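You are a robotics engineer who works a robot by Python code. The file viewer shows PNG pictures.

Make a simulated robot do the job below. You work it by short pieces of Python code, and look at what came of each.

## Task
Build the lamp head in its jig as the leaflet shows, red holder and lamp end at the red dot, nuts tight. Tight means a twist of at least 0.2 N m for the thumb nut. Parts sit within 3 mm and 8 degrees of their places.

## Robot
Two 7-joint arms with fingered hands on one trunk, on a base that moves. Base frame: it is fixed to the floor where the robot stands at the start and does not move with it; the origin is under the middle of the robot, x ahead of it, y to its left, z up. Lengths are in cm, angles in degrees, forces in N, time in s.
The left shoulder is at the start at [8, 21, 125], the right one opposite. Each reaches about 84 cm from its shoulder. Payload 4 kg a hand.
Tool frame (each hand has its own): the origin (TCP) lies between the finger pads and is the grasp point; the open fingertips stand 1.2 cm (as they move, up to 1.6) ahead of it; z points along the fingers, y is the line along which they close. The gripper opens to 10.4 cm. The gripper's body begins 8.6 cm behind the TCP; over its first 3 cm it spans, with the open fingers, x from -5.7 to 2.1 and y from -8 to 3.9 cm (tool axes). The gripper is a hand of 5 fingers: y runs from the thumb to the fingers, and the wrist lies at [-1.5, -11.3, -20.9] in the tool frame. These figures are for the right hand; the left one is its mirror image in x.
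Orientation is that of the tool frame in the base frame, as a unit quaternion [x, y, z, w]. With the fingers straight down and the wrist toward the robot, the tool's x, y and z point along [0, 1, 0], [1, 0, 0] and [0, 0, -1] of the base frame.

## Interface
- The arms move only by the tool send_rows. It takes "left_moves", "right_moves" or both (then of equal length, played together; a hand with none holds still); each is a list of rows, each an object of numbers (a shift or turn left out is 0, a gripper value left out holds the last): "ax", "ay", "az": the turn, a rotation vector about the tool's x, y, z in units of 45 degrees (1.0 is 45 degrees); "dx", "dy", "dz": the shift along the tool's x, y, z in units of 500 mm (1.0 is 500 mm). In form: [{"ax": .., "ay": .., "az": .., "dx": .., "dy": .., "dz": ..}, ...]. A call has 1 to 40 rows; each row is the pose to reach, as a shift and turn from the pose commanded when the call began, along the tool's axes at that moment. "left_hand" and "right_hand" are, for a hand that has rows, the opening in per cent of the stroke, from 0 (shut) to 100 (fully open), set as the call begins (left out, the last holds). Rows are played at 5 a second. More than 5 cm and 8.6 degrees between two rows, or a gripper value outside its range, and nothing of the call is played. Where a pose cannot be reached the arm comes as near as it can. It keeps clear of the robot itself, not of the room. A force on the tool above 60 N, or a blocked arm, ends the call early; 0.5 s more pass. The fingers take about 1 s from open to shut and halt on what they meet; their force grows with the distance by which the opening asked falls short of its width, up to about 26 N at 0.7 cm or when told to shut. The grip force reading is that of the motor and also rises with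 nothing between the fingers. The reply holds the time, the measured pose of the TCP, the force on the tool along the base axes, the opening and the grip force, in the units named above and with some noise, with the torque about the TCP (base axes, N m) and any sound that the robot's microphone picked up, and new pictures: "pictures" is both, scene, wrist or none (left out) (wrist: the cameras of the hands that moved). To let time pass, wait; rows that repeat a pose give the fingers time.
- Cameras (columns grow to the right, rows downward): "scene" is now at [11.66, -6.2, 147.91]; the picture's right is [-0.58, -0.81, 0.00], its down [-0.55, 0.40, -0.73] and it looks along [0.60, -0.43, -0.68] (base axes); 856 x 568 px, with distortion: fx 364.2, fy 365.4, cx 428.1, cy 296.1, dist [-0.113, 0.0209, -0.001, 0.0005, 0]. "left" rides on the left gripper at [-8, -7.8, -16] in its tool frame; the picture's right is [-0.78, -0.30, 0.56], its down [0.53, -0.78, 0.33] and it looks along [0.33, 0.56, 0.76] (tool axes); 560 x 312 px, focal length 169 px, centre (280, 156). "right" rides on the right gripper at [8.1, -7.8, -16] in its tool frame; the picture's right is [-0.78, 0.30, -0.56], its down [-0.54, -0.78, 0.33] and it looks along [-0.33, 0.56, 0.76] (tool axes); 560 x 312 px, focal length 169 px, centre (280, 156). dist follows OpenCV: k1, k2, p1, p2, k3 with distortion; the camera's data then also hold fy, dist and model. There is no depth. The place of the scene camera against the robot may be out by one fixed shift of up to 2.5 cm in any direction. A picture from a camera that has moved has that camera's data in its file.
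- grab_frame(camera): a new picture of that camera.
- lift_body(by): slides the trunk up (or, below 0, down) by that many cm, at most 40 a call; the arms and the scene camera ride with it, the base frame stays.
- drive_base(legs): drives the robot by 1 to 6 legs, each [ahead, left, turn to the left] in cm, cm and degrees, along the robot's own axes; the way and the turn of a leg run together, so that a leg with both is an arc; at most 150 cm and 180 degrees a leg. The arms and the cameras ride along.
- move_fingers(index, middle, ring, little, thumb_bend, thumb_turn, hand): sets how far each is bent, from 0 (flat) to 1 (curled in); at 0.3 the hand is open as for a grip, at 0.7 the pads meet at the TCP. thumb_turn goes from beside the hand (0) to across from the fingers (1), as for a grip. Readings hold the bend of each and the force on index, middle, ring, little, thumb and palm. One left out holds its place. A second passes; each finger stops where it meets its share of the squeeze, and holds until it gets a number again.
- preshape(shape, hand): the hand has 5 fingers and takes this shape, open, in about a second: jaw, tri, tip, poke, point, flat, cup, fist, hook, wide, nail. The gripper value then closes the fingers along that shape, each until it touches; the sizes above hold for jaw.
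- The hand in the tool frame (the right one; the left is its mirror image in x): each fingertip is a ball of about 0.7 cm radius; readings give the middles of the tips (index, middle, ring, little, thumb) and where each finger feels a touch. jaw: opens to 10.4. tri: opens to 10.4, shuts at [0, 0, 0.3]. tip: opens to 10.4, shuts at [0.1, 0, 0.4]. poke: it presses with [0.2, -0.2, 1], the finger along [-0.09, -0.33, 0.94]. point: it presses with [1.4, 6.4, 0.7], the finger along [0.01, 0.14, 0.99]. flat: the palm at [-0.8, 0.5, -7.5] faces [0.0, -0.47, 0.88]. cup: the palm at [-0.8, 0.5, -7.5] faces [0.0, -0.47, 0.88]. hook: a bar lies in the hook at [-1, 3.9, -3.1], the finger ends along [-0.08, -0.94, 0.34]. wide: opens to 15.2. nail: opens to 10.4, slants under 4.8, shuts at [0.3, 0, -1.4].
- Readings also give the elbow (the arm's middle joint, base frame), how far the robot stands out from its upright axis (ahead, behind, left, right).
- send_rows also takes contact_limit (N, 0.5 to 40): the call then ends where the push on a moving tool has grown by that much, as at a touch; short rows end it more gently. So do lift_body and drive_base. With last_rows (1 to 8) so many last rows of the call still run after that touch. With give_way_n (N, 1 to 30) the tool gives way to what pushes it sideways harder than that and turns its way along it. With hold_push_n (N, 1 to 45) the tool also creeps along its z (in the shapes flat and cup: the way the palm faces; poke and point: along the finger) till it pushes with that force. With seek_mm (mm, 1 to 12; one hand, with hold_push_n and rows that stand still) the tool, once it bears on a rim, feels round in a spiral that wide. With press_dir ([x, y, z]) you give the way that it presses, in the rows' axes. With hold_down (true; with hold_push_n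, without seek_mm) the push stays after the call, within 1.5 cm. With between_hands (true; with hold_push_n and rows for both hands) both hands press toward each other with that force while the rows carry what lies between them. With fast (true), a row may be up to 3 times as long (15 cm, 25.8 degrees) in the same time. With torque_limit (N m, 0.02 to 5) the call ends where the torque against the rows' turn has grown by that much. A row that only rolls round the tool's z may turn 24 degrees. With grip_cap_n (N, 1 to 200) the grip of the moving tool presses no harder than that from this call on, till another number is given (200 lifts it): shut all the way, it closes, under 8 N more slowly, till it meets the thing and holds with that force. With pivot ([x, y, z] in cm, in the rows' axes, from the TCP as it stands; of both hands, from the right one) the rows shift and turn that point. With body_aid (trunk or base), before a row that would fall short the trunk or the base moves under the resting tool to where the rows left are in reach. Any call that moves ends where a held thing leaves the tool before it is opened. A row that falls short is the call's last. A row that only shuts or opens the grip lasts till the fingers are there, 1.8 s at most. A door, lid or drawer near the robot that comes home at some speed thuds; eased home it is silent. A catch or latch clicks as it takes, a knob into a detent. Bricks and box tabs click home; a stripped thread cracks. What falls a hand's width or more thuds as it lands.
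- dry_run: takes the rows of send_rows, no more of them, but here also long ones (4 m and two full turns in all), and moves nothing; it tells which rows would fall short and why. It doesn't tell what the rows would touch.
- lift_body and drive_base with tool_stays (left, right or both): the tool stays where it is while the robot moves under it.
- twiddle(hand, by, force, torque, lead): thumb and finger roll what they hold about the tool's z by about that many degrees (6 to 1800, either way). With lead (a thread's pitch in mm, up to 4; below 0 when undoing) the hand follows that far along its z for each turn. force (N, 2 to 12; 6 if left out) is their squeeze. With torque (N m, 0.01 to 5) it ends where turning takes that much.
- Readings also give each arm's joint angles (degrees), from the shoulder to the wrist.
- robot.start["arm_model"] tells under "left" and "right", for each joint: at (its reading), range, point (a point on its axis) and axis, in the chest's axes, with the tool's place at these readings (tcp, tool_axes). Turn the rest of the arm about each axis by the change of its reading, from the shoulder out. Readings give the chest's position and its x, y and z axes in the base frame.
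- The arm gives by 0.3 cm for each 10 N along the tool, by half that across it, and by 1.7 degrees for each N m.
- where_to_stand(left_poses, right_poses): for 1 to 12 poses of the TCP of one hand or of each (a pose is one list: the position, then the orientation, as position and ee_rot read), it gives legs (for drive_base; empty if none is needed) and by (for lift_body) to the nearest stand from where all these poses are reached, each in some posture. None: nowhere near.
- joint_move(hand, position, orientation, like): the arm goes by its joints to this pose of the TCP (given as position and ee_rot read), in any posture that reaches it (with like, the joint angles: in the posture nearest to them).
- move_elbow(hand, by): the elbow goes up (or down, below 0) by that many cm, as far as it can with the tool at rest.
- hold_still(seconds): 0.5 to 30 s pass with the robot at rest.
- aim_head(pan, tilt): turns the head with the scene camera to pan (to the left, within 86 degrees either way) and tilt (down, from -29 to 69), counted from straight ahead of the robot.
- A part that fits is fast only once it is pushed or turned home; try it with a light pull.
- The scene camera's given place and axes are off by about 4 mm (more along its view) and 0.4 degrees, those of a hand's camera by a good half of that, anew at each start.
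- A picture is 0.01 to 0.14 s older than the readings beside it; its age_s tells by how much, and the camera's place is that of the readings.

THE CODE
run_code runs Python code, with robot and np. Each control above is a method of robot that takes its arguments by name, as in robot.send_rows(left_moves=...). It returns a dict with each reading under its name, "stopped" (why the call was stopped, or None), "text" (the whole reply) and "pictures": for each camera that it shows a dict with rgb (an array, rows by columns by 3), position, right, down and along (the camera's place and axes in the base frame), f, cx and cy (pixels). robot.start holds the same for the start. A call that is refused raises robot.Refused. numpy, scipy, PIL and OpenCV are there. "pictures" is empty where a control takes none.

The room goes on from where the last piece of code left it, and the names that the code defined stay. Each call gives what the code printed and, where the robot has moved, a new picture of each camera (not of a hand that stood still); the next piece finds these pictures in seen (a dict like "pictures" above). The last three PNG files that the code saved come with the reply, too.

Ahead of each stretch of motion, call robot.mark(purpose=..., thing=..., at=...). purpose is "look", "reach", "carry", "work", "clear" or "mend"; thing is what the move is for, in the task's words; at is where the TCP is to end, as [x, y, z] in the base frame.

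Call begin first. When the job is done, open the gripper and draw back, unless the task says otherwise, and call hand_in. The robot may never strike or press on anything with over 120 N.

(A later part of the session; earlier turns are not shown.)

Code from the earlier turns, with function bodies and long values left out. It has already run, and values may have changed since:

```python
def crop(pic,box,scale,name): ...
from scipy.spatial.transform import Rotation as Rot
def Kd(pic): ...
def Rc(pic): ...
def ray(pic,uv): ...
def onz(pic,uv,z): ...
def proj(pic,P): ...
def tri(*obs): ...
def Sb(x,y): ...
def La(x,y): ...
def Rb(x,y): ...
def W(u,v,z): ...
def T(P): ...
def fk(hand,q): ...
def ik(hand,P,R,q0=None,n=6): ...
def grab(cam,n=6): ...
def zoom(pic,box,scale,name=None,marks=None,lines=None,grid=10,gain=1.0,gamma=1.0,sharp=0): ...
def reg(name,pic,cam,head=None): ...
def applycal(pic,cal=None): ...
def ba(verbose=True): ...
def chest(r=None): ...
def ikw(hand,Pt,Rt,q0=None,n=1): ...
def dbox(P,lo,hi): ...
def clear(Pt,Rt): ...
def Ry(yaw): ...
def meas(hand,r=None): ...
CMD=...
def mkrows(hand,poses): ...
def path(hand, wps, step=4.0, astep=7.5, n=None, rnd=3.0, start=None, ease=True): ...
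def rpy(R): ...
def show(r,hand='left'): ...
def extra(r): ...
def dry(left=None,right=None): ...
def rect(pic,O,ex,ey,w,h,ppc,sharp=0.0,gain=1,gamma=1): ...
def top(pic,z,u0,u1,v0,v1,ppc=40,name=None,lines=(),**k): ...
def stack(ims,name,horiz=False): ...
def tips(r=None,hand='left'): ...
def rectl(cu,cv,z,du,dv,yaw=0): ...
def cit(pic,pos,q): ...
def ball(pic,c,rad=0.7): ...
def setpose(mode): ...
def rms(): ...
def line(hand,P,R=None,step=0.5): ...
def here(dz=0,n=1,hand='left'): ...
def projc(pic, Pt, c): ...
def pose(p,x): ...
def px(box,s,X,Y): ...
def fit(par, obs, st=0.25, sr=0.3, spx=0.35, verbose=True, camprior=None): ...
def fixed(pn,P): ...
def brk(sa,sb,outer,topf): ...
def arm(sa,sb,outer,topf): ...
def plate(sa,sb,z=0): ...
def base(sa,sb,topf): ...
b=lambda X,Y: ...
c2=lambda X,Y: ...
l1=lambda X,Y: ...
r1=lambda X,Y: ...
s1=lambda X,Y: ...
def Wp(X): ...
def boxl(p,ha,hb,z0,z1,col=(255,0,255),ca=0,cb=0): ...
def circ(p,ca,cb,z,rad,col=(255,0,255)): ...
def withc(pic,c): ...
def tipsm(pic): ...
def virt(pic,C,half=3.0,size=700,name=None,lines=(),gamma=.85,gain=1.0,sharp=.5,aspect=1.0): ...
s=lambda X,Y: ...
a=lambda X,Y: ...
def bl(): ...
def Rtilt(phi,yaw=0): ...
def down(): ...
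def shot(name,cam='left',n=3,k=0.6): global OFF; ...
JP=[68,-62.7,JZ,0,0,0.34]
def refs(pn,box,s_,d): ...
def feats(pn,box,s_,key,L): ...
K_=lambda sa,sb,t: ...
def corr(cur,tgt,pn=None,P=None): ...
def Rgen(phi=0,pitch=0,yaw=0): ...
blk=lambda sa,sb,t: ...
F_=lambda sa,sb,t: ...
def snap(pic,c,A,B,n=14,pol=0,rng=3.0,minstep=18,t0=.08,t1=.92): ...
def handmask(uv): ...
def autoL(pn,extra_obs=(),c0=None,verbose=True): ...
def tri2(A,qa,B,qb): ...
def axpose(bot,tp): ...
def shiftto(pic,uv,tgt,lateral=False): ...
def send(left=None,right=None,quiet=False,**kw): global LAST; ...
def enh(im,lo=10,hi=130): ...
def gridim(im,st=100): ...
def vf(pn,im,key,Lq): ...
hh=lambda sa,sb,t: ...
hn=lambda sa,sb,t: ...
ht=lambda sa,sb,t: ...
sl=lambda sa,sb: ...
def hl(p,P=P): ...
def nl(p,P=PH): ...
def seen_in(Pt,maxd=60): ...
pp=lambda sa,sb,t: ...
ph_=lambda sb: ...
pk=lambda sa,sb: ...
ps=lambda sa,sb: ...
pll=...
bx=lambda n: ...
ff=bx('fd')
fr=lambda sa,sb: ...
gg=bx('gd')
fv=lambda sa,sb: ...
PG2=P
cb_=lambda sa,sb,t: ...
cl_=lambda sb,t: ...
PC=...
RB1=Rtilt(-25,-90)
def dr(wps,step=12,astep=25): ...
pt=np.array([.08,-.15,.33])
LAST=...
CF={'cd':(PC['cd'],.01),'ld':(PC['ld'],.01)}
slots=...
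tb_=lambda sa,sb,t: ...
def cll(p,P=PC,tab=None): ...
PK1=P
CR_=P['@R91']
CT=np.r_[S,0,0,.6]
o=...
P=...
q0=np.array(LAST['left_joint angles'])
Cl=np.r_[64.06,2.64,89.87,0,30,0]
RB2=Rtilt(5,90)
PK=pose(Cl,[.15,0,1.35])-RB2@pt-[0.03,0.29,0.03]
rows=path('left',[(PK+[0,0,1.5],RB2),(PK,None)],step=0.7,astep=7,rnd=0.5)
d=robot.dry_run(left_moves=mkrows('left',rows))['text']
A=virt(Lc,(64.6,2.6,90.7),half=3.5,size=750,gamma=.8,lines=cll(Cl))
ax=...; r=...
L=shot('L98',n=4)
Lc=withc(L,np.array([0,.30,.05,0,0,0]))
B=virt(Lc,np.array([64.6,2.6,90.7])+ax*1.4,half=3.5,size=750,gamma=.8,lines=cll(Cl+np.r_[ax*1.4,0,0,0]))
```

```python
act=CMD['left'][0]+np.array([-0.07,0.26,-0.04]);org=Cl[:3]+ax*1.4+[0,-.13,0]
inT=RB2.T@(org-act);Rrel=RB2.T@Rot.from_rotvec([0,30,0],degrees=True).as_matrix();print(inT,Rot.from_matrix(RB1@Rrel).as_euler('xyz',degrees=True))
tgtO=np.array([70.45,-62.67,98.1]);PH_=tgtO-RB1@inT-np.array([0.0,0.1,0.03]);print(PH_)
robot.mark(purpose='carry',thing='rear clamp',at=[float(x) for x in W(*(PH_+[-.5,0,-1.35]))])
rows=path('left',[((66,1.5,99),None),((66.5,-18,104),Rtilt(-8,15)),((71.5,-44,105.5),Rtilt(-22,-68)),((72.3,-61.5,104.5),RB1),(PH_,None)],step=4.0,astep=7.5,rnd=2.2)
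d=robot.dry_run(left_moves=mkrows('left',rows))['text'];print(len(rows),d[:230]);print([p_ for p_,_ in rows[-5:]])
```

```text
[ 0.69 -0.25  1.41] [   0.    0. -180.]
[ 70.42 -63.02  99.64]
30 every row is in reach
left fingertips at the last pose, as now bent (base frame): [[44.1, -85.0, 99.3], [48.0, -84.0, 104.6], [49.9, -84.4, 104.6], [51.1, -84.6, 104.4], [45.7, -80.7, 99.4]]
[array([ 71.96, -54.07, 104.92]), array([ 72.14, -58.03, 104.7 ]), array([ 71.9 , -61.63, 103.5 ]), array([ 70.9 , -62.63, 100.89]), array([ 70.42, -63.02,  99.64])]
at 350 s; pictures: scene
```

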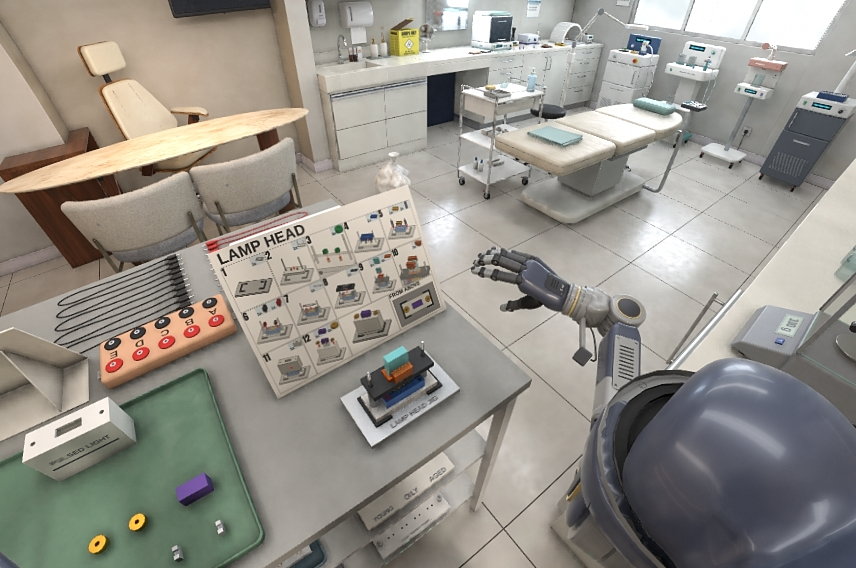

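```python
PH_=PH_+[0.22,0,0]
rows=path('left',[((66,1.5,99),None),((66.5,-18,104),Rtilt(-8,15)),((71.5,-44,105.5),Rtilt(-22,-68)),((72.3,-61.5,104.5),RB1),(PH_,None)],step=4.0,astep=7.5,rnd=2.2)
r=send(left=rows);print(LAST['left_joint angles'])
L=shot('L99',n=8);R_=shot('R99','right',n=8)
c=autoL('L99');Lc=withc(L,c);Rc_=withc(R_,CR_)
A=gridim(virt(Lc,(69,-62.7,98),half=5.5,size=1100,gamma=.8));B=gridim(virt(Rc_,(69.3,-62.7,98.5),half=3,aspect=1.9,size=800,gamma=.8))
A.save('a.png');B.save('b.png')
zoom(L,(0,0,560,312),2.5,'c.png',lines=boxl(JP,6,10,0,0)+pll(PK1['PL'],PG2))
```

```text
left t 356.8 stop: None | P [ 70.53 -63.07  99.65] rot [-19.91  19.34 -88.43] dCmd [-0.11 -0.05  0.01] F [-0.36  0.4   2.6 ] Tq [0.01 0.01 0.01] w 2.92 gf 7.0 ff [6.5, 0.0, 0.0, 0.0, 7.5, 0.0]
   > left_touch: [[0.05, 1.59, 0.38], -, -, -, [-0.08, -1.97, 0.22]]
   > left joints allow a turn about the tool's z of: [0.0, -100.0]
[-32.7, 81.9, 5.9, 1.8, 38.3, -82.5, -54.0]
L99 cmd [ 70.64 -63.02  99.64] reading-cmd [-0.11 -0.05  0.01] cam-cmd [-0.32 -0.06 -0.01] OFF [-0.16 -0.06 -0.04]
L99 corr [-0.18  0.28  0.53  0.09  0.06 -0.18] [(3, 0.06, 0.06), (2, 0.03, 0.03), (14, 0.03, 0.07), (14, 0.01, 0.05)]
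at 357 s; pictures: scene, left, a.png, b.png, c.png
```

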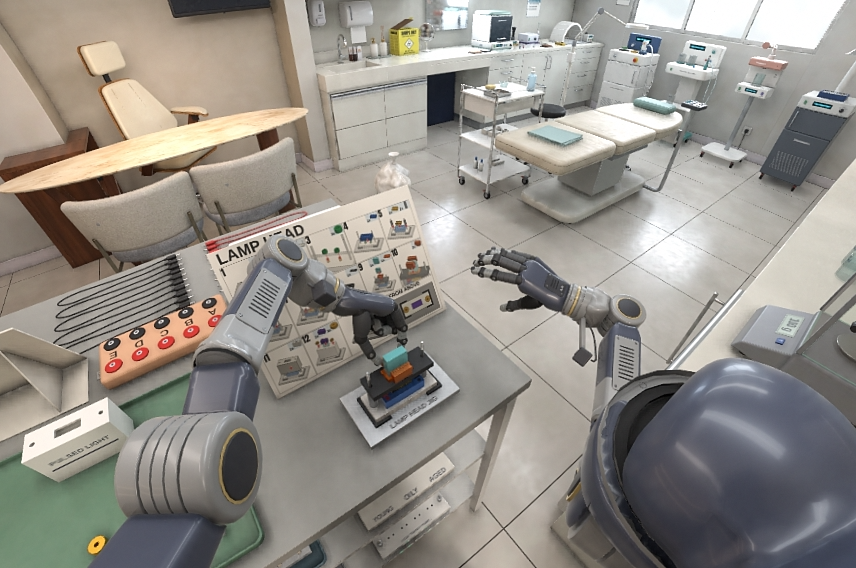

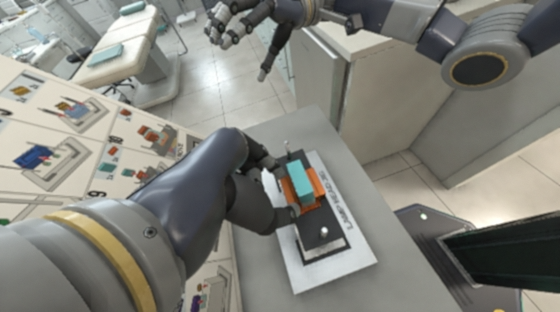

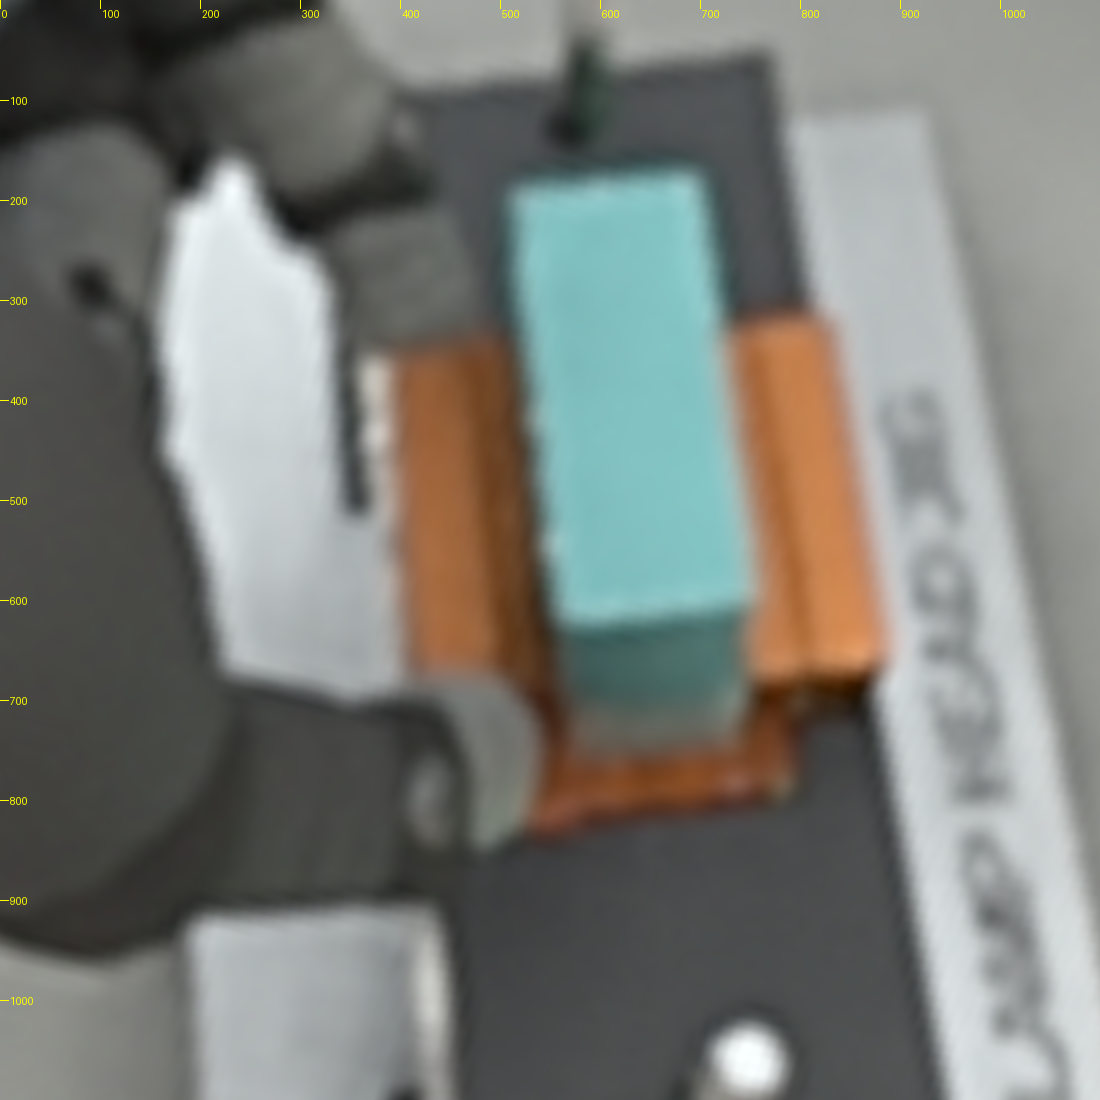

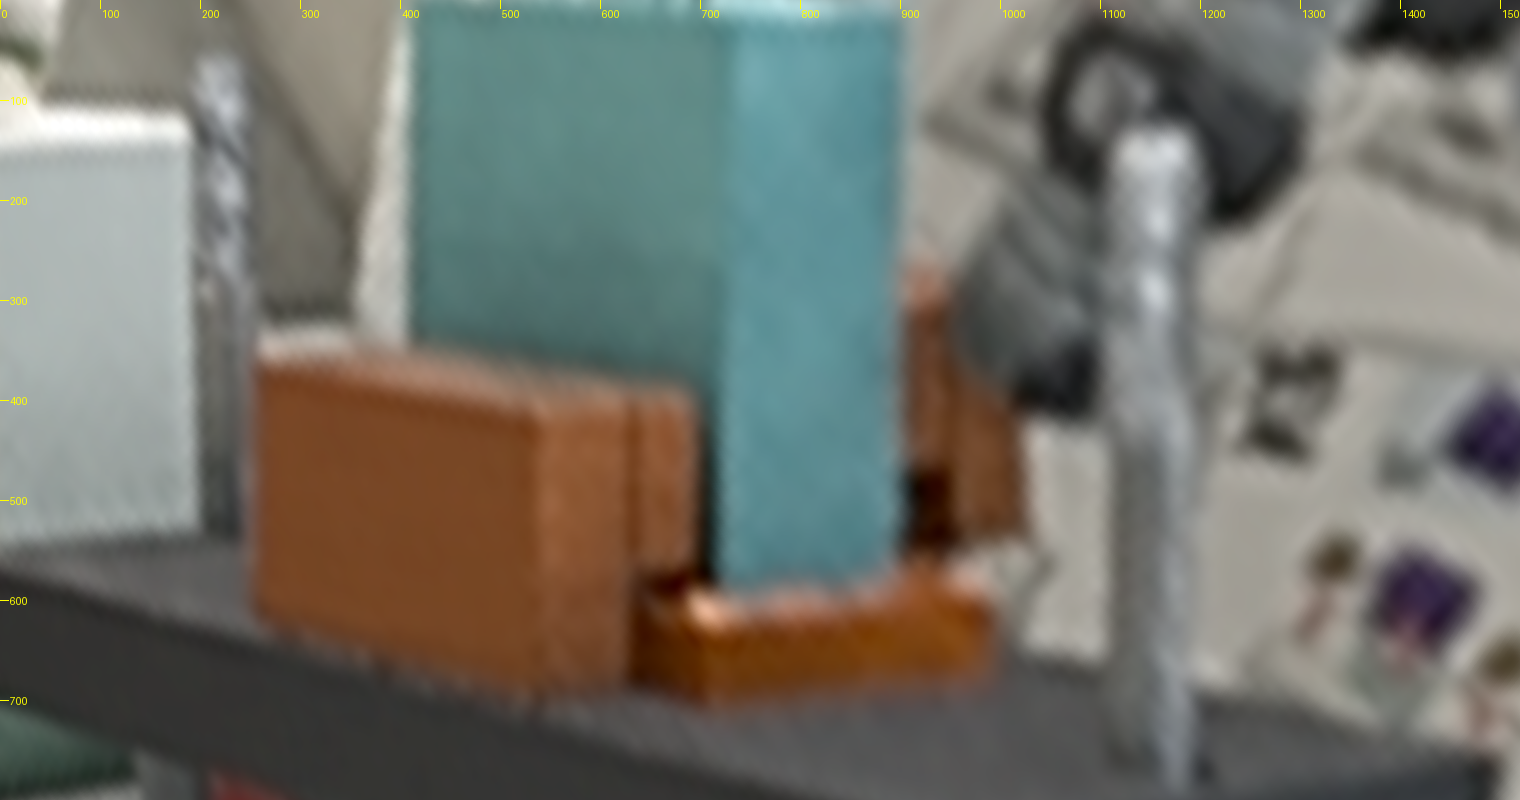

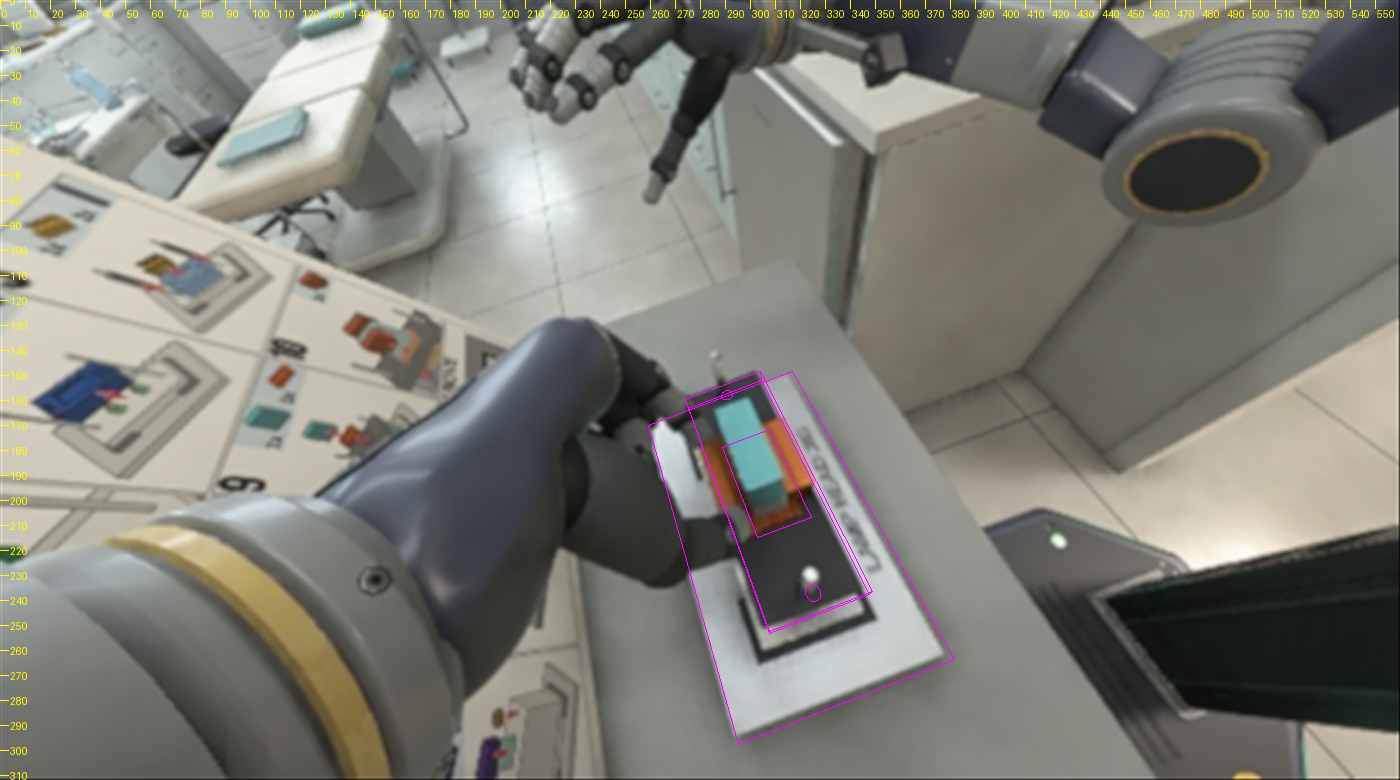

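```python
cm_=lambda sb,t:(lambda P:[-P['cd'][0]-P['ld'][0],sb*P['cd'][1],P['cd'][2]*t+(1-t)*P['ld'][1]])
L=shot('L99',n=12);R_=shot('R99','right',n=12);c=autoL('L99');Lc=withc(L,c);Rc_=withc(R_,CR_)
A=gridim(enh(virt(Lc,(69,-62.7,98.5),half=3.6,size=1000,gamma=1),15,190));B=gridim(enh(virt(Rc_,(69.8,-64,98.3),half=2.2,size=900,gamma=1),10,190))
A.save('a.png');B.save('b.png')
S99=shot('S99','scene',n=8);virt(S99,(69,-62.7,98.5),half=6,size=900,name='c.png')
LAST=robot.hold_still(seconds=0.5) if False else LAST
```

```text
L99 cmd [ 70.64 -63.02  99.64] reading-cmd [-0.11 -0.05  0.01] cam-cmd [-0.32 -0.06 -0.01] OFF [-0.19 -0.06 -0.02]
L99 corr [-0.16  0.27  0.5   0.1   0.05 -0.2 ] [(3, 0.07, 0.07), (2, 0.02, 0.05), (14, 0.03, 0.06), (14, 0.0, 0.04)]
at 357 s; pictures: a.png, b.png, c.png
```

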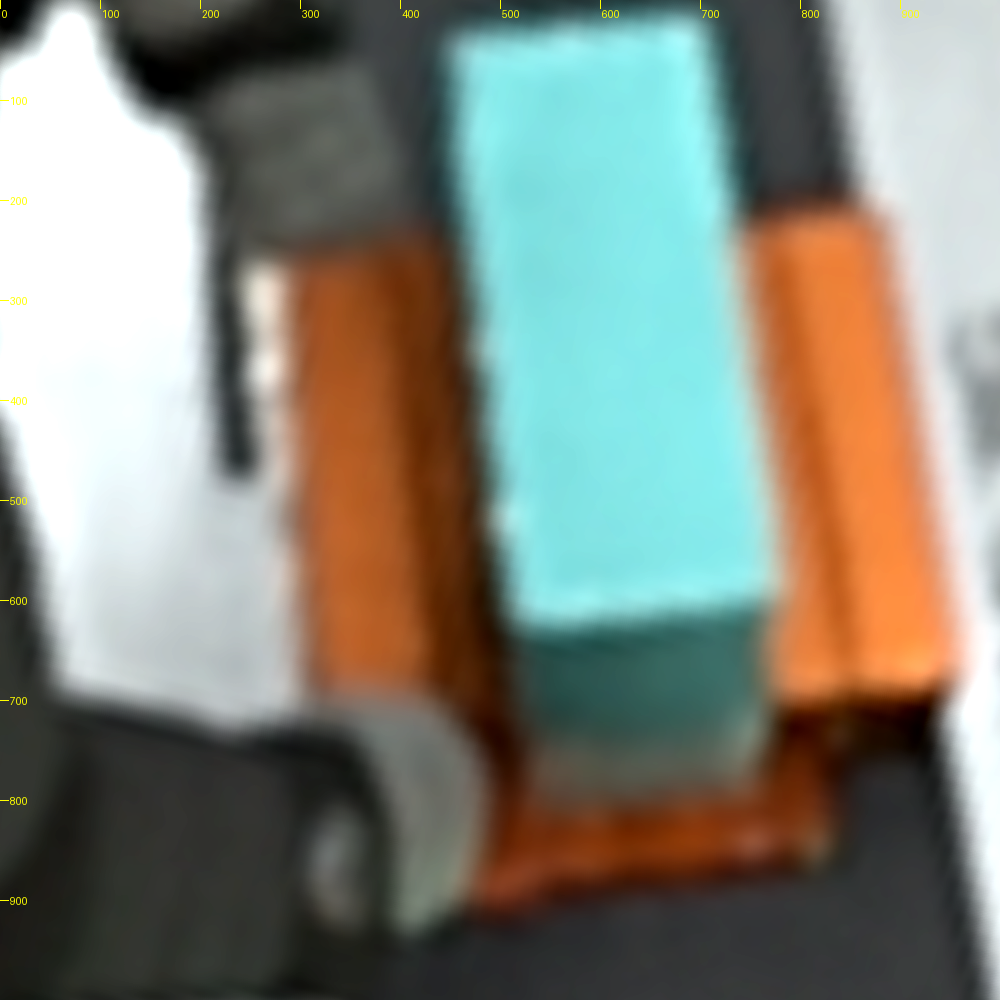

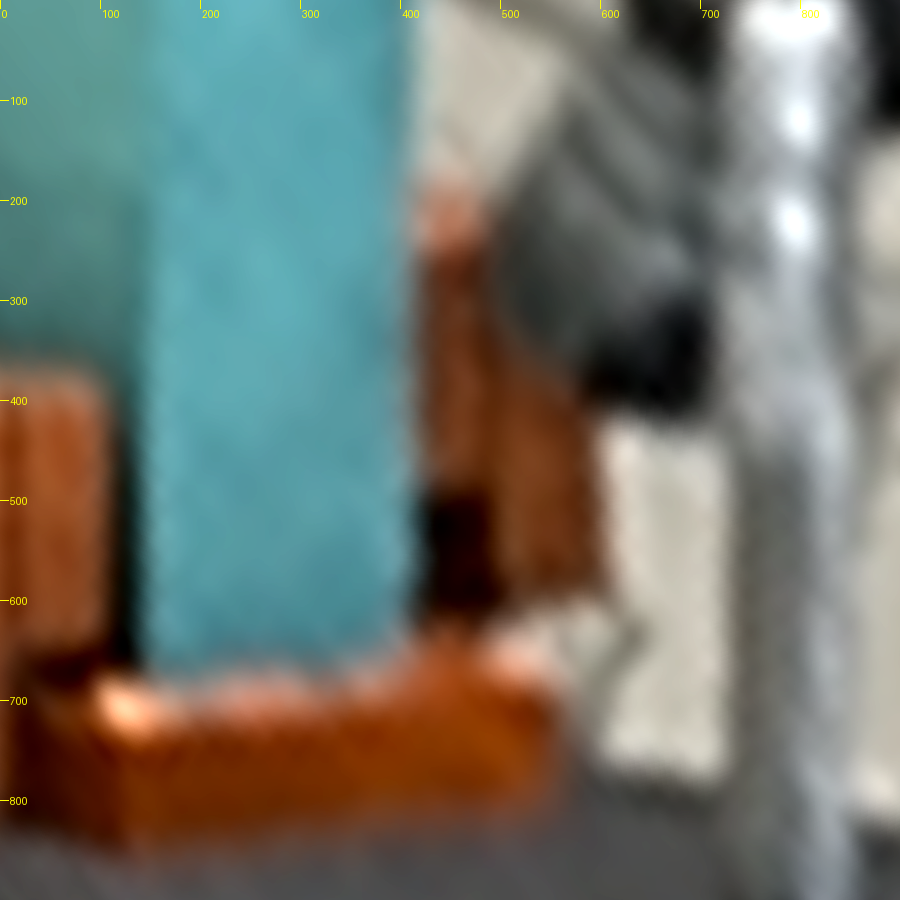

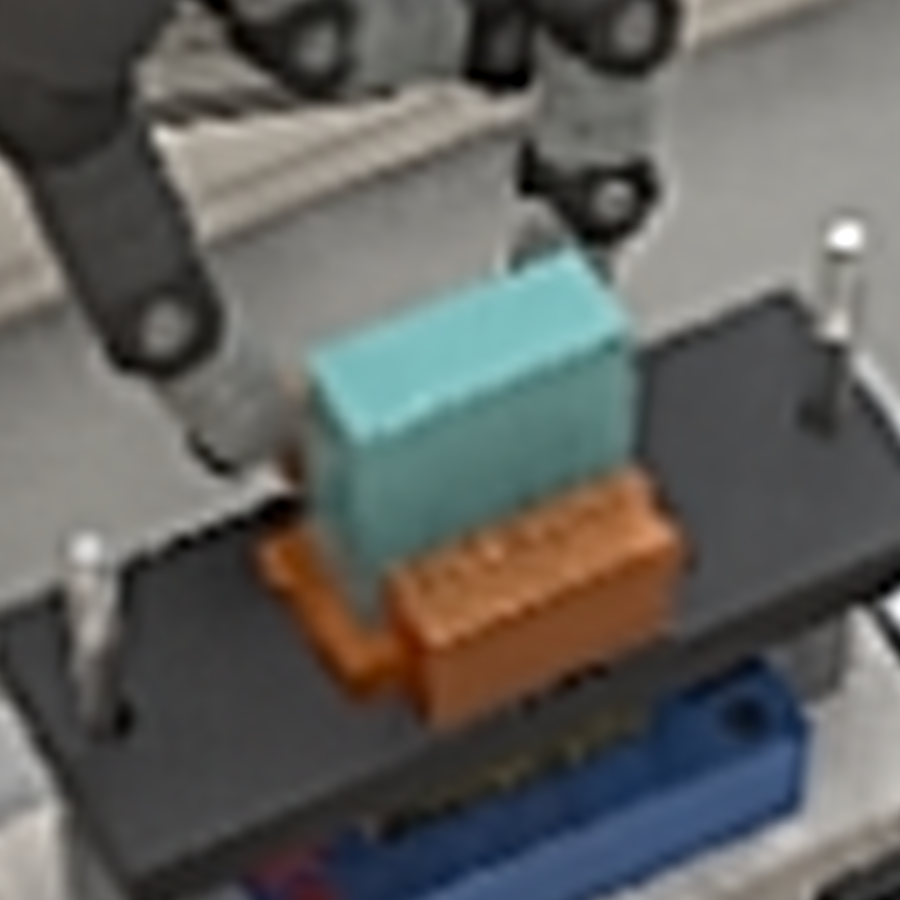

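```python
Aw=gridim(virt(Lc,(68,-62.7,96.7),half=8,size=1000,gamma=.8));Aw.save('b.png')
oF=vf('L99',A,'CF',[(cb_(-1,-1,1),(890,203)),(cb_(-1,1,1),(968,688)),(cb_(1,-1,1),(785,213)),(cb_(1,1,1),(850,697))])+vf('R99',B,'CF',[(cl_(-1,1),(107,385)),(cl_(-1,0),(105,645))])
oG=vf('L99',A,'G',[(gg(1,-1,1),(440,32)),(gg(-1,-1,1),(712,13)),(gg(-1,1,1),(782,600)),(gg(1,1,1),(515,632))])+vf('R99',B,'G',[((gg(-1,-1,0),gg(-1,-1,1)),[(152,50),(142,600)]),((gg(1,-1,0),gg(1,-1,1)),[(415,50),(410,560)])])
oFi=vf('R99',B,'F',[(fv(-1,-1),(135,850)),(fv(1,-1),(560,808)),(ff(1,-1,1),(558,680))])
oC=vf('L99',A,'C',[(cb_(-1,-1,1),(385,240)),((cb_(-1,-1,1),cb_(-1,1,1)),[(405,400),(437,670)]),((cb_(1,-1,1),cb_(-1,-1,1)),[(310,250)]),((cb_(1,-1,0),cb_(1,1,0)),[(288,300),(308,680)]),((cm_(-1,1),cb_(-1,-1,1)),[(435,232)])])
oC+=vf('R99',B,'C',[(cb_(1,-1,0),(618,595)),(cb_(-1,-1,0),(505,612)),((cb_(1,-1,0),cb_(1,-1,1)),[(597,430)]),((cb_(-1,-1,0),cb_(-1,-1,1)),[(482,330),(495,490)]),((cm_(-1,0),(lambda P:[-P['cd'][0],-P['cd'][1],P['ld'][1]])),[(455,488)]),((cm_(-1,1),cb_(-1,-1,1)),[(450,245)])])
P=fit({**CF,'gd':(PG2['gd'],.01),'fd':(PG2['fd'],.01),'fpz':(.26,.02),'F':([68.11,-62.7,96.5,0,0,.7],[.06,.06,.06,.3,.3,.7]),'G':(PK1['G'],[.06,.06,.05,.4,.4,.8]),'CF':(CT,[.05,.05,.05,.4,1,.8]),'C':([70.3,-62.6,97.7,0,-5,0],[.5,.5,.5,4,10,4])},oF+oG+oFi+oC,camprior={'L99':(c,np.array([.12]*3+[.15]*3)),'R99':(CR_,np.array([.1]*3+[.05]*3))})
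print('tab end',pose(P['C'],[0,0,-.76]),'lip top',pose(P['C'],[-.93,0,1.92]))
def clm(p,P=PC,tab=None):
    w,l,h=P['cd'];lw,lz=P['ld']
    return boxl(p,w,l,0,h)+boxl(p,lw/2,l,lz,h,ca=-w-lw/2)+(boxl(p,tab[0],tab[1],0,-tab[2],(255,0,0)) if tab is not None else [])
Lc=fixed('L99',P);Rc_=fixed('R99',P)
stack([virt(x,(69.5,-63,98.3),half=3,size=800,gamma=.7,lines=clm(P['C'],P,PK1['td'])+slots(PK1['PL'])) for x in(Lc,Rc_)],'a.png',True)
```

```text
cd [0.39 1.77 1.92] +- [0.01 0.01 0.01]
ld [0.54 0.77] +- [0.01 0.01]
gd [0.8  1.95 4.37] +- [0.01 0.01 0.01]
fd [1.32 2.43 0.85] +- [0.01 0.01 0.01]
fpz 0.26 +- 0.02
F [ 68.1  -62.69  96.44   0.05   0.24   0.94] +- [0.05 0.05 0.05 0.3  0.31 0.63]
G [ 68.17 -62.64  97.14  -0.18   0.53  -0.08] +- [0.04 0.04 0.05 0.36 0.4  0.46]
CF [ 66.28 -62.72  96.82  -0.34   0.1    0.05] +- [0.04 0.04 0.05 0.42 0.87 0.54]
C [ 69.99 -62.71  97.3   -3.54  -3.43   0.83] +- [0.05 0.07 0.07 2.03 1.19 0.8 ]
@L99 [-0.29  0.13  0.05  0.15  0.03 -0.15] +- [0.06 0.07 0.13 0.14 0.14 0.15]
@R99 [-0.11  0.11 -0.12 -0.25 -0.37 -0.11] +- [0.07 0.08 0.05 0.05 0.05 0.05]
res [('L99', 0.5), ('L99', 0.4), ('L99', 0.5), ('L99', 0.4), ('R99', 0.3), ('R99', 0.1), ('L99', 0.7), ('L99', 0.4), ('L99', 0.3), ('L99', 0.3), ('R99', 0.3), ('R99', 0.2), ('R99', 0.6), ('R99', 0.5), ('R99', 0.3), ('L99', 0.1), ('L99', 0.1), ('L99', 0.3), ('L99', 0.6), ('L99', 0.1), ('R99', 0.1), ('R99', 0.4), ('R99', 0.4), ('R99', 0.2), ('R99', 0.4), ('R99', 0.3)]
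tab end [ 70.04 -62.76  96.55] lip top [ 68.95 -62.61  99.16]
at 357 s; pictures: b.png, a.png
```

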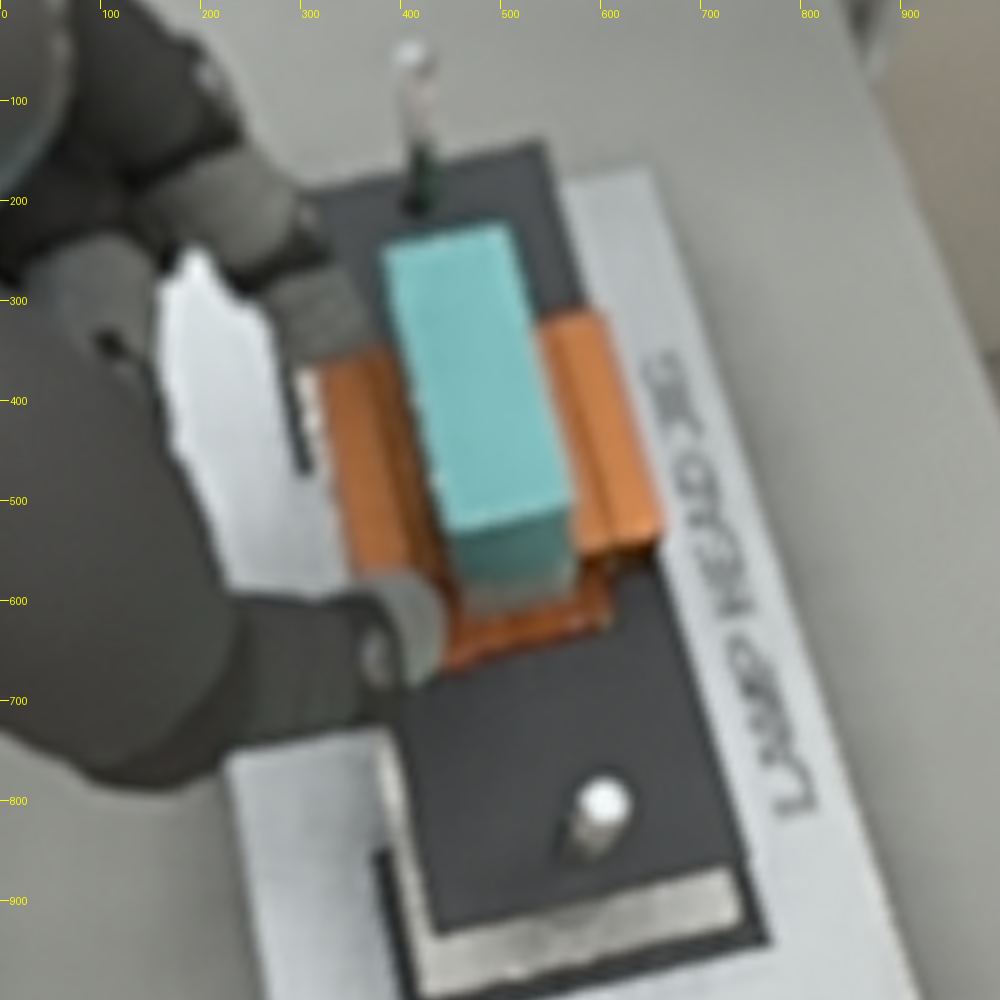

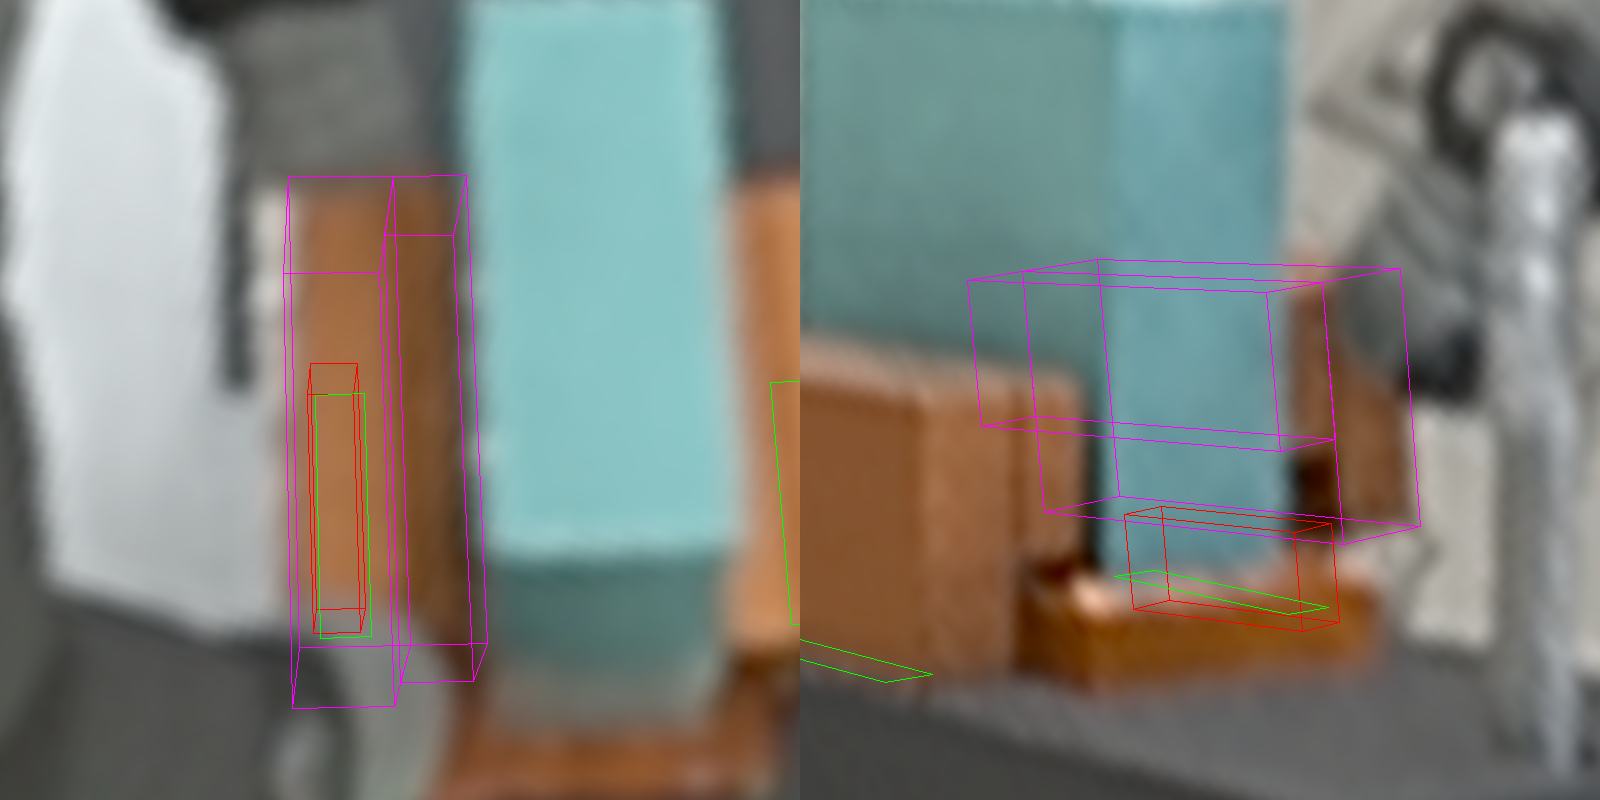

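```python
PK2=P;CR_=P['@R99']
P0=CMD['left'][0].copy();R0=CMD['left'][1]
rows=[(P0+[0.03,0,-dz],R0) for dz in(0.12,0.25,0.4,0.55,0.7,0.85)]
print(robot.dry_run(left_moves=mkrows('left',rows))['text'][:200])
r=send(left=rows,contact_limit=2.5);print('descended',P0[2]-CMD['left'][0][2],LAST['left_joint angles'])
L=shot('L100',n=8);R_=shot('R100','right',n=8);Lc=withc(L,P['@L99']);Rc_=withc(R_,CR_)
CT2=np.r_[69.98,-62.67,96.8,0,0,.5]
stack([virt(x,(69.5,-63,98.3),half=3,size=800,gamma=.7,lines=clm(CT2,P)) for x in(Lc,Rc_)],'a.png',True)
```

```text
left hand would fall short: row 1, 2, 3, 4, 5, 6 (row 1: joint 4 at its end (1 is at the shoulder); short by 0.3 cm and 0.0 degrees; the last pose is in reach with the trunk moved by -5.0 cm; with bod
left t 357.2 stop: None | P [ 70.52 -63.07  99.66] rot [-19.9   19.34 -88.32] dCmd [-0.15 -0.05  0.87] F [-0.12  1.23  2.7 ] Tq [-0.02 -0.02  0.02] w 2.92 gf 7.0 ff [6.4, 0.0, 0.0, 0.0, 7.4, 0.0]
   > left_touch: [[-0.03, 1.55, 0.42], -, -, -, [-0.06, -1.99, 0.27]]
   > left hand out of reach, approached as far as the arm can: row 1 (row 1: joint 4 at its end (1 is at the shoulder); short by 0.3 cm and 0.0 degrees)
   > left joints allow a turn about the tool's z of: [0.0, -100.0]
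descended 0.8499999999999943 [-32.7, 81.7, 5.9, 2.1, 38.3, -82.6, -53.9]
L100 cmd [ 70.67 -63.02  98.79] reading-cmd [-0.15 -0.05  0.87] cam-cmd [-0.36 -0.07  0.85] OFF [-0.23 -0.06  0.51]
at 357 s; pictures: scene, a.png
```

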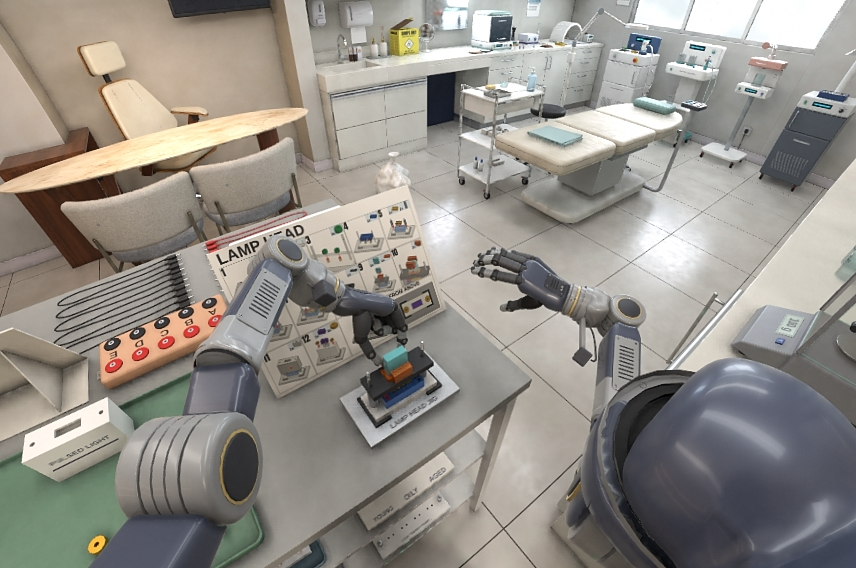

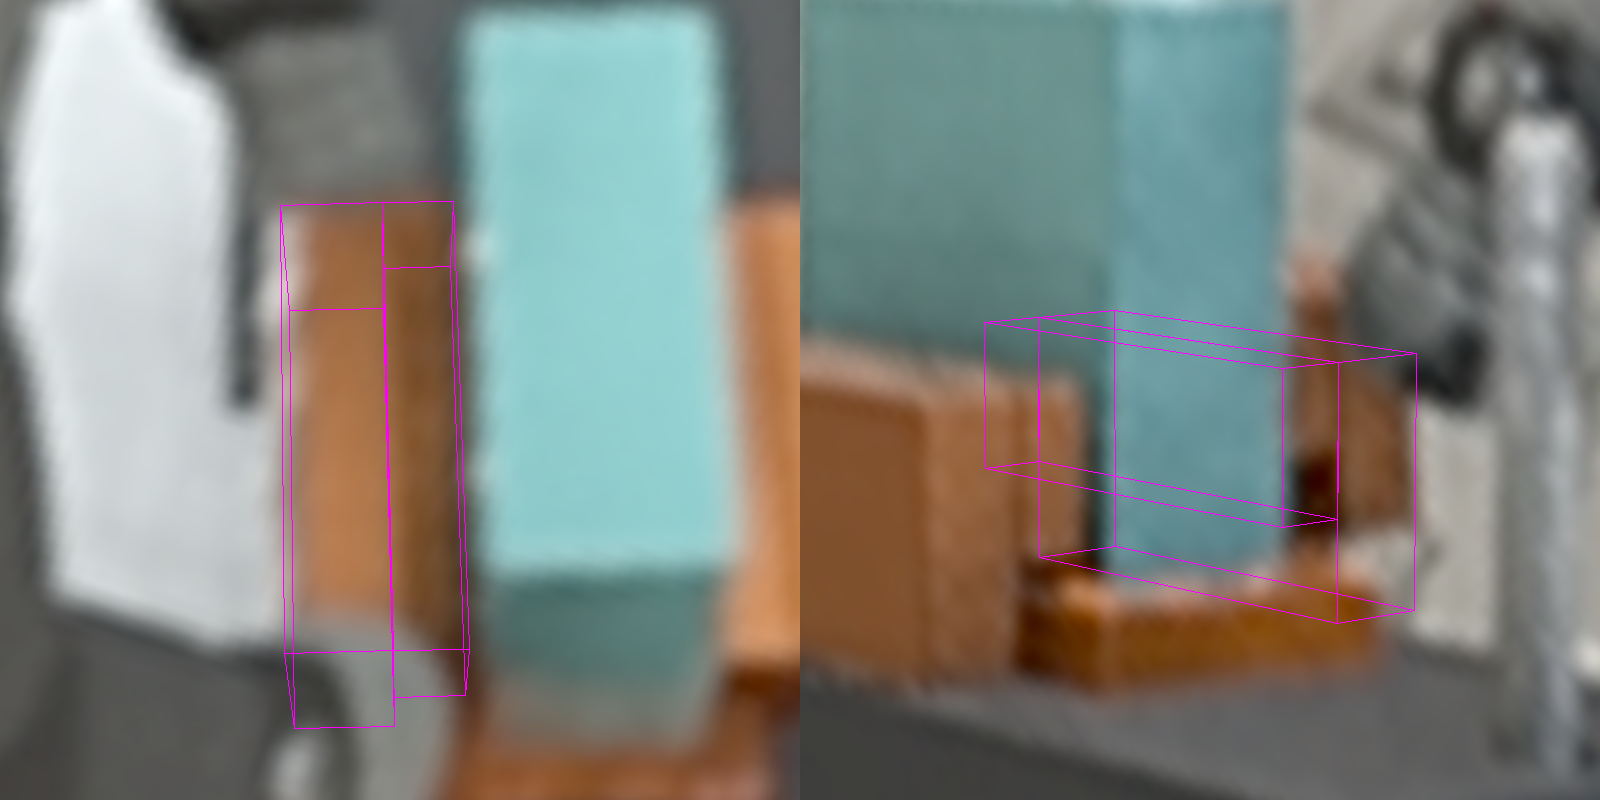

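```python
print(LAST['text'])
CMD['left']=(P0.copy(),R0);OFF=np.array([-0.19,-0.06,-0.02])
for d_ in([0,0,0],[0,.15,0],[0,.15,-.2],[0,.15,-.6],[0,0,.3]):
    print(d_,robot.dry_run(left_moves=mkrows('left',[(P0+d_,R0)]))['text'][:420])
print(tips())
```

```text
t: 357.2
left_position: [45.13, -83.15, 99.66]
left_ee_rot: [0.962, -0.166, -0.214, -0.034]
left_ft_force: [0.3, 1.2, 2.7]
left_ft_torque: [-0.03, -0.01, 0.02]
left_grip_width: 2.92
left_grip_force: 7.0
left_shape: tip
left_bend: [0.59, 1.0, 1.0, 1.0, 0.57, 1.0]
left_finger forces: [6.4, 0.0, 0.0, 0.0, 7.4, 0.0]
left_fingertips: [[-0.07, 2.14, 0.44], [0.81, -0.3, -5.86], [2.52, -0.38, -6.67], [3.69, -0.56, -6.99], [-0.03, -2.47, 0.28]]
left_touch: [[-0.03, 1.55, 0.42], -, -, -, [-0.06, -1.99, 0.27]]
left_joint angles: [-32.7, 81.7, 5.9, 2.1, 38.3, -82.6, -53.9]
left_elbow: [40.32, -51.67, 119.4]
left hand out of reach, approached as far as the arm can: row 1 (row 1: joint 4 at its end (1 is at the shoulder); short by 0.3 cm and 0.0 degrees)
right_position: [36.53, -104.25, 103.23]
right_ee_rot: [0.522, 0.689, 0.306, 0.399]
right_ft_force: [0.4, 0.7, -0.2]
right_ft_torque: [-0.03, -0.01, 0.0]
right_grip_width: 10.35
right_grip_force: 0.0
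right_shape: jaw
right_bend: [0.3, 0.3, 0.3, 0.3, 0.3, 0.97]
right_finger forces: [0.0, 0.0, 0.1, 0.0, 0.0, 0.1]
right_fingertips: [[0.58, 5.71, 0.29], [-1.15, 5.9, 0.4], [-2.77, 5.9, -0.04], [-4.29, 5.7, -1.94], [-0.01, -5.92, 0.22]]
right_joint angles: [77.4, 28.7, -22.7, 71.5, 106.5, -84.7, -95.9]
right_elbow: [5.29, -80.09, 98.55]
left joints allow a turn about the tool's z of: [0.0, -100.0]
trunk travel left (down, up): [-63.2, 20.8]
robot x, y, heading: [7.88, -45.44, -20.5]
stands out: [63.8, 27.0, 29.7, 62.9]
chest position: [7.98, -45.52, 125.59]
chest axes: [[0.9379, -0.347, -0.0023], [0.347, 0.9379, 0.0017], [0.0016, -0.0024, 1.0]]
head pan, tilt: [-35.6, 42.7]
[0, 0, 0] every row is in reach
left fingertips at the last pose, as now bent (base frame): [[44.1, -84.9, 99.3], [48.1, -83.8, 104.6], [49.9, -84.2, 104.6], [51.1, -84.6, 104.5], [45.6, -80.5, 99.4]]
[0, 0.15, 0] every row is in reach
left fingertips at the last pose, as now bent (base frame): [[44.2, -84.7, 99.3], [48.1, -83.7, 104.6], [49.9, -84.1, 104.6], [51.2, -84.4, 104.5], [45.7, -80.4, 99.4]]
[0, 0.15, -0.2] every row is in reach
left fingertips at the last pose, as now bent (base frame): [[44.2, -84.7, 99.1], [48.1, -83.7, 104.4], [49.9, -84.1, 104.4], [51.2, -84.4, 104.3], [45.7, -80.4, 99.3]]
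[0, 0.15, -0.6] every row is in reach
left fingertips at the last pose, as now bent (base frame): [[44.2, -84.7, 98.7], [48.1, -83.7, 104.0], [49.9, -84.1, 104.0], [51.2, -84.4, 103.9], [45.7, -80.4, 98.9]]
[0, 0, 0.3] every row is in reach
left fingertips at the last pose, as now bent (base frame): [[44.1, -84.9, 99.6], [48.1, -83.8, 104.9], [49.9, -84.2, 104.9], [51.1, -84.6, 104.8], [45.6, -80.5, 99.7]]
[[ 70.28 -65.21  99.3 ]
 [ 73.73 -62.73 104.63]
 [ 75.62 -62.65 104.64]
 [ 76.82 -62.46 104.43]
 [ 70.36 -60.6   99.41]]
at 357 s; pictures: scene
```

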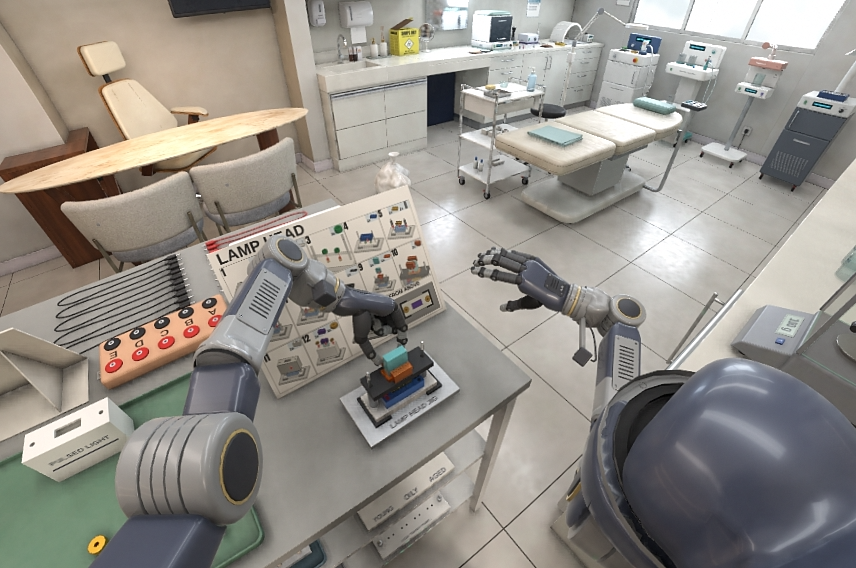

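```python
CMD['left']=(np.array([70.52,-63.05,99.66]),R0);OFF=np.array([-0.07,0,-0.02]);P0=CMD['left'][0].copy()
rows=[(P0+np.array(d_),R0) for d_ in([0,.07,.07],[0,.14,.05],[0,.14,-.1],[0,.14,-.27],[0,.14,-.45],[0,.14,-.62],[0,.14,-.78])]
d=robot.dry_run(left_moves=mkrows('left',rows))['text'];print(d[:200])
if d.startswith('every'):
    r=send(left=rows,contact_limit=4);print('descended',P0[2]-CMD['left'][0][2],LAST['left_joint angles'])
    L=shot('L101',n=8);R_=shot('R101','right',n=8);Lc=withc(L,P['@L99']);Rc_=withc(R_,CR_)
    stack([virt(x,(69.5,-63,98.3),half=3,size=800,gamma=.7,lines=clm(CT2,P)) for x in(Lc,Rc_)],'a.png',True)
```

```text
every row is in reach
left fingertips at the last pose, as now bent (base frame): [[44.2, -84.7, 98.5], [48.1, -83.7, 103.8], [49.9, -84.1, 103.8], [51.2, -84.4, 103.7], [45.7, -80.4, 98.7]]
left t 359.0 stop: stopped in row 6 (left hand): the force on the tool changed by as much as was asked; the commanded pose now lies on the row's line, as far along as the tool got | P [ 70.53 -63.    99.64] rot [-19.83  19.44 -88.32] dCmd [ 0.01 -0.09 -0.02] F [-0.32 -0.01  1.9 ] Tq [-0.06  0.01 -0.02] w 2.96 gf 7.0 ff [7.4, 0.1, 0.1, 0.0, 7.2, 0.0]
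   > left_touch: [[0.05, 1.64, 0.38], -, -, -, [-0.09, -2.04, 0.27]]
   > left joints allow a turn about the tool's z of: [0.0, -110.0]
   > stopped in row 6 (left hand): the force on the tool changed by as much as was asked; the commanded pose now lies on the row's line, as far along as the tool got
descended 0.0 [-32.6, 81.5, 6.0, 2.3, 38.2, -82.7, -53.9]
L101 cmd [ 70.52 -62.91  99.66] reading-cmd [ 0.01 -0.09 -0.02] cam-cmd [-0.14 -0.28 -0.11] OFF [-0.07 -0.11 -0.05]
at 359 s; pictures: scene, a.png
```

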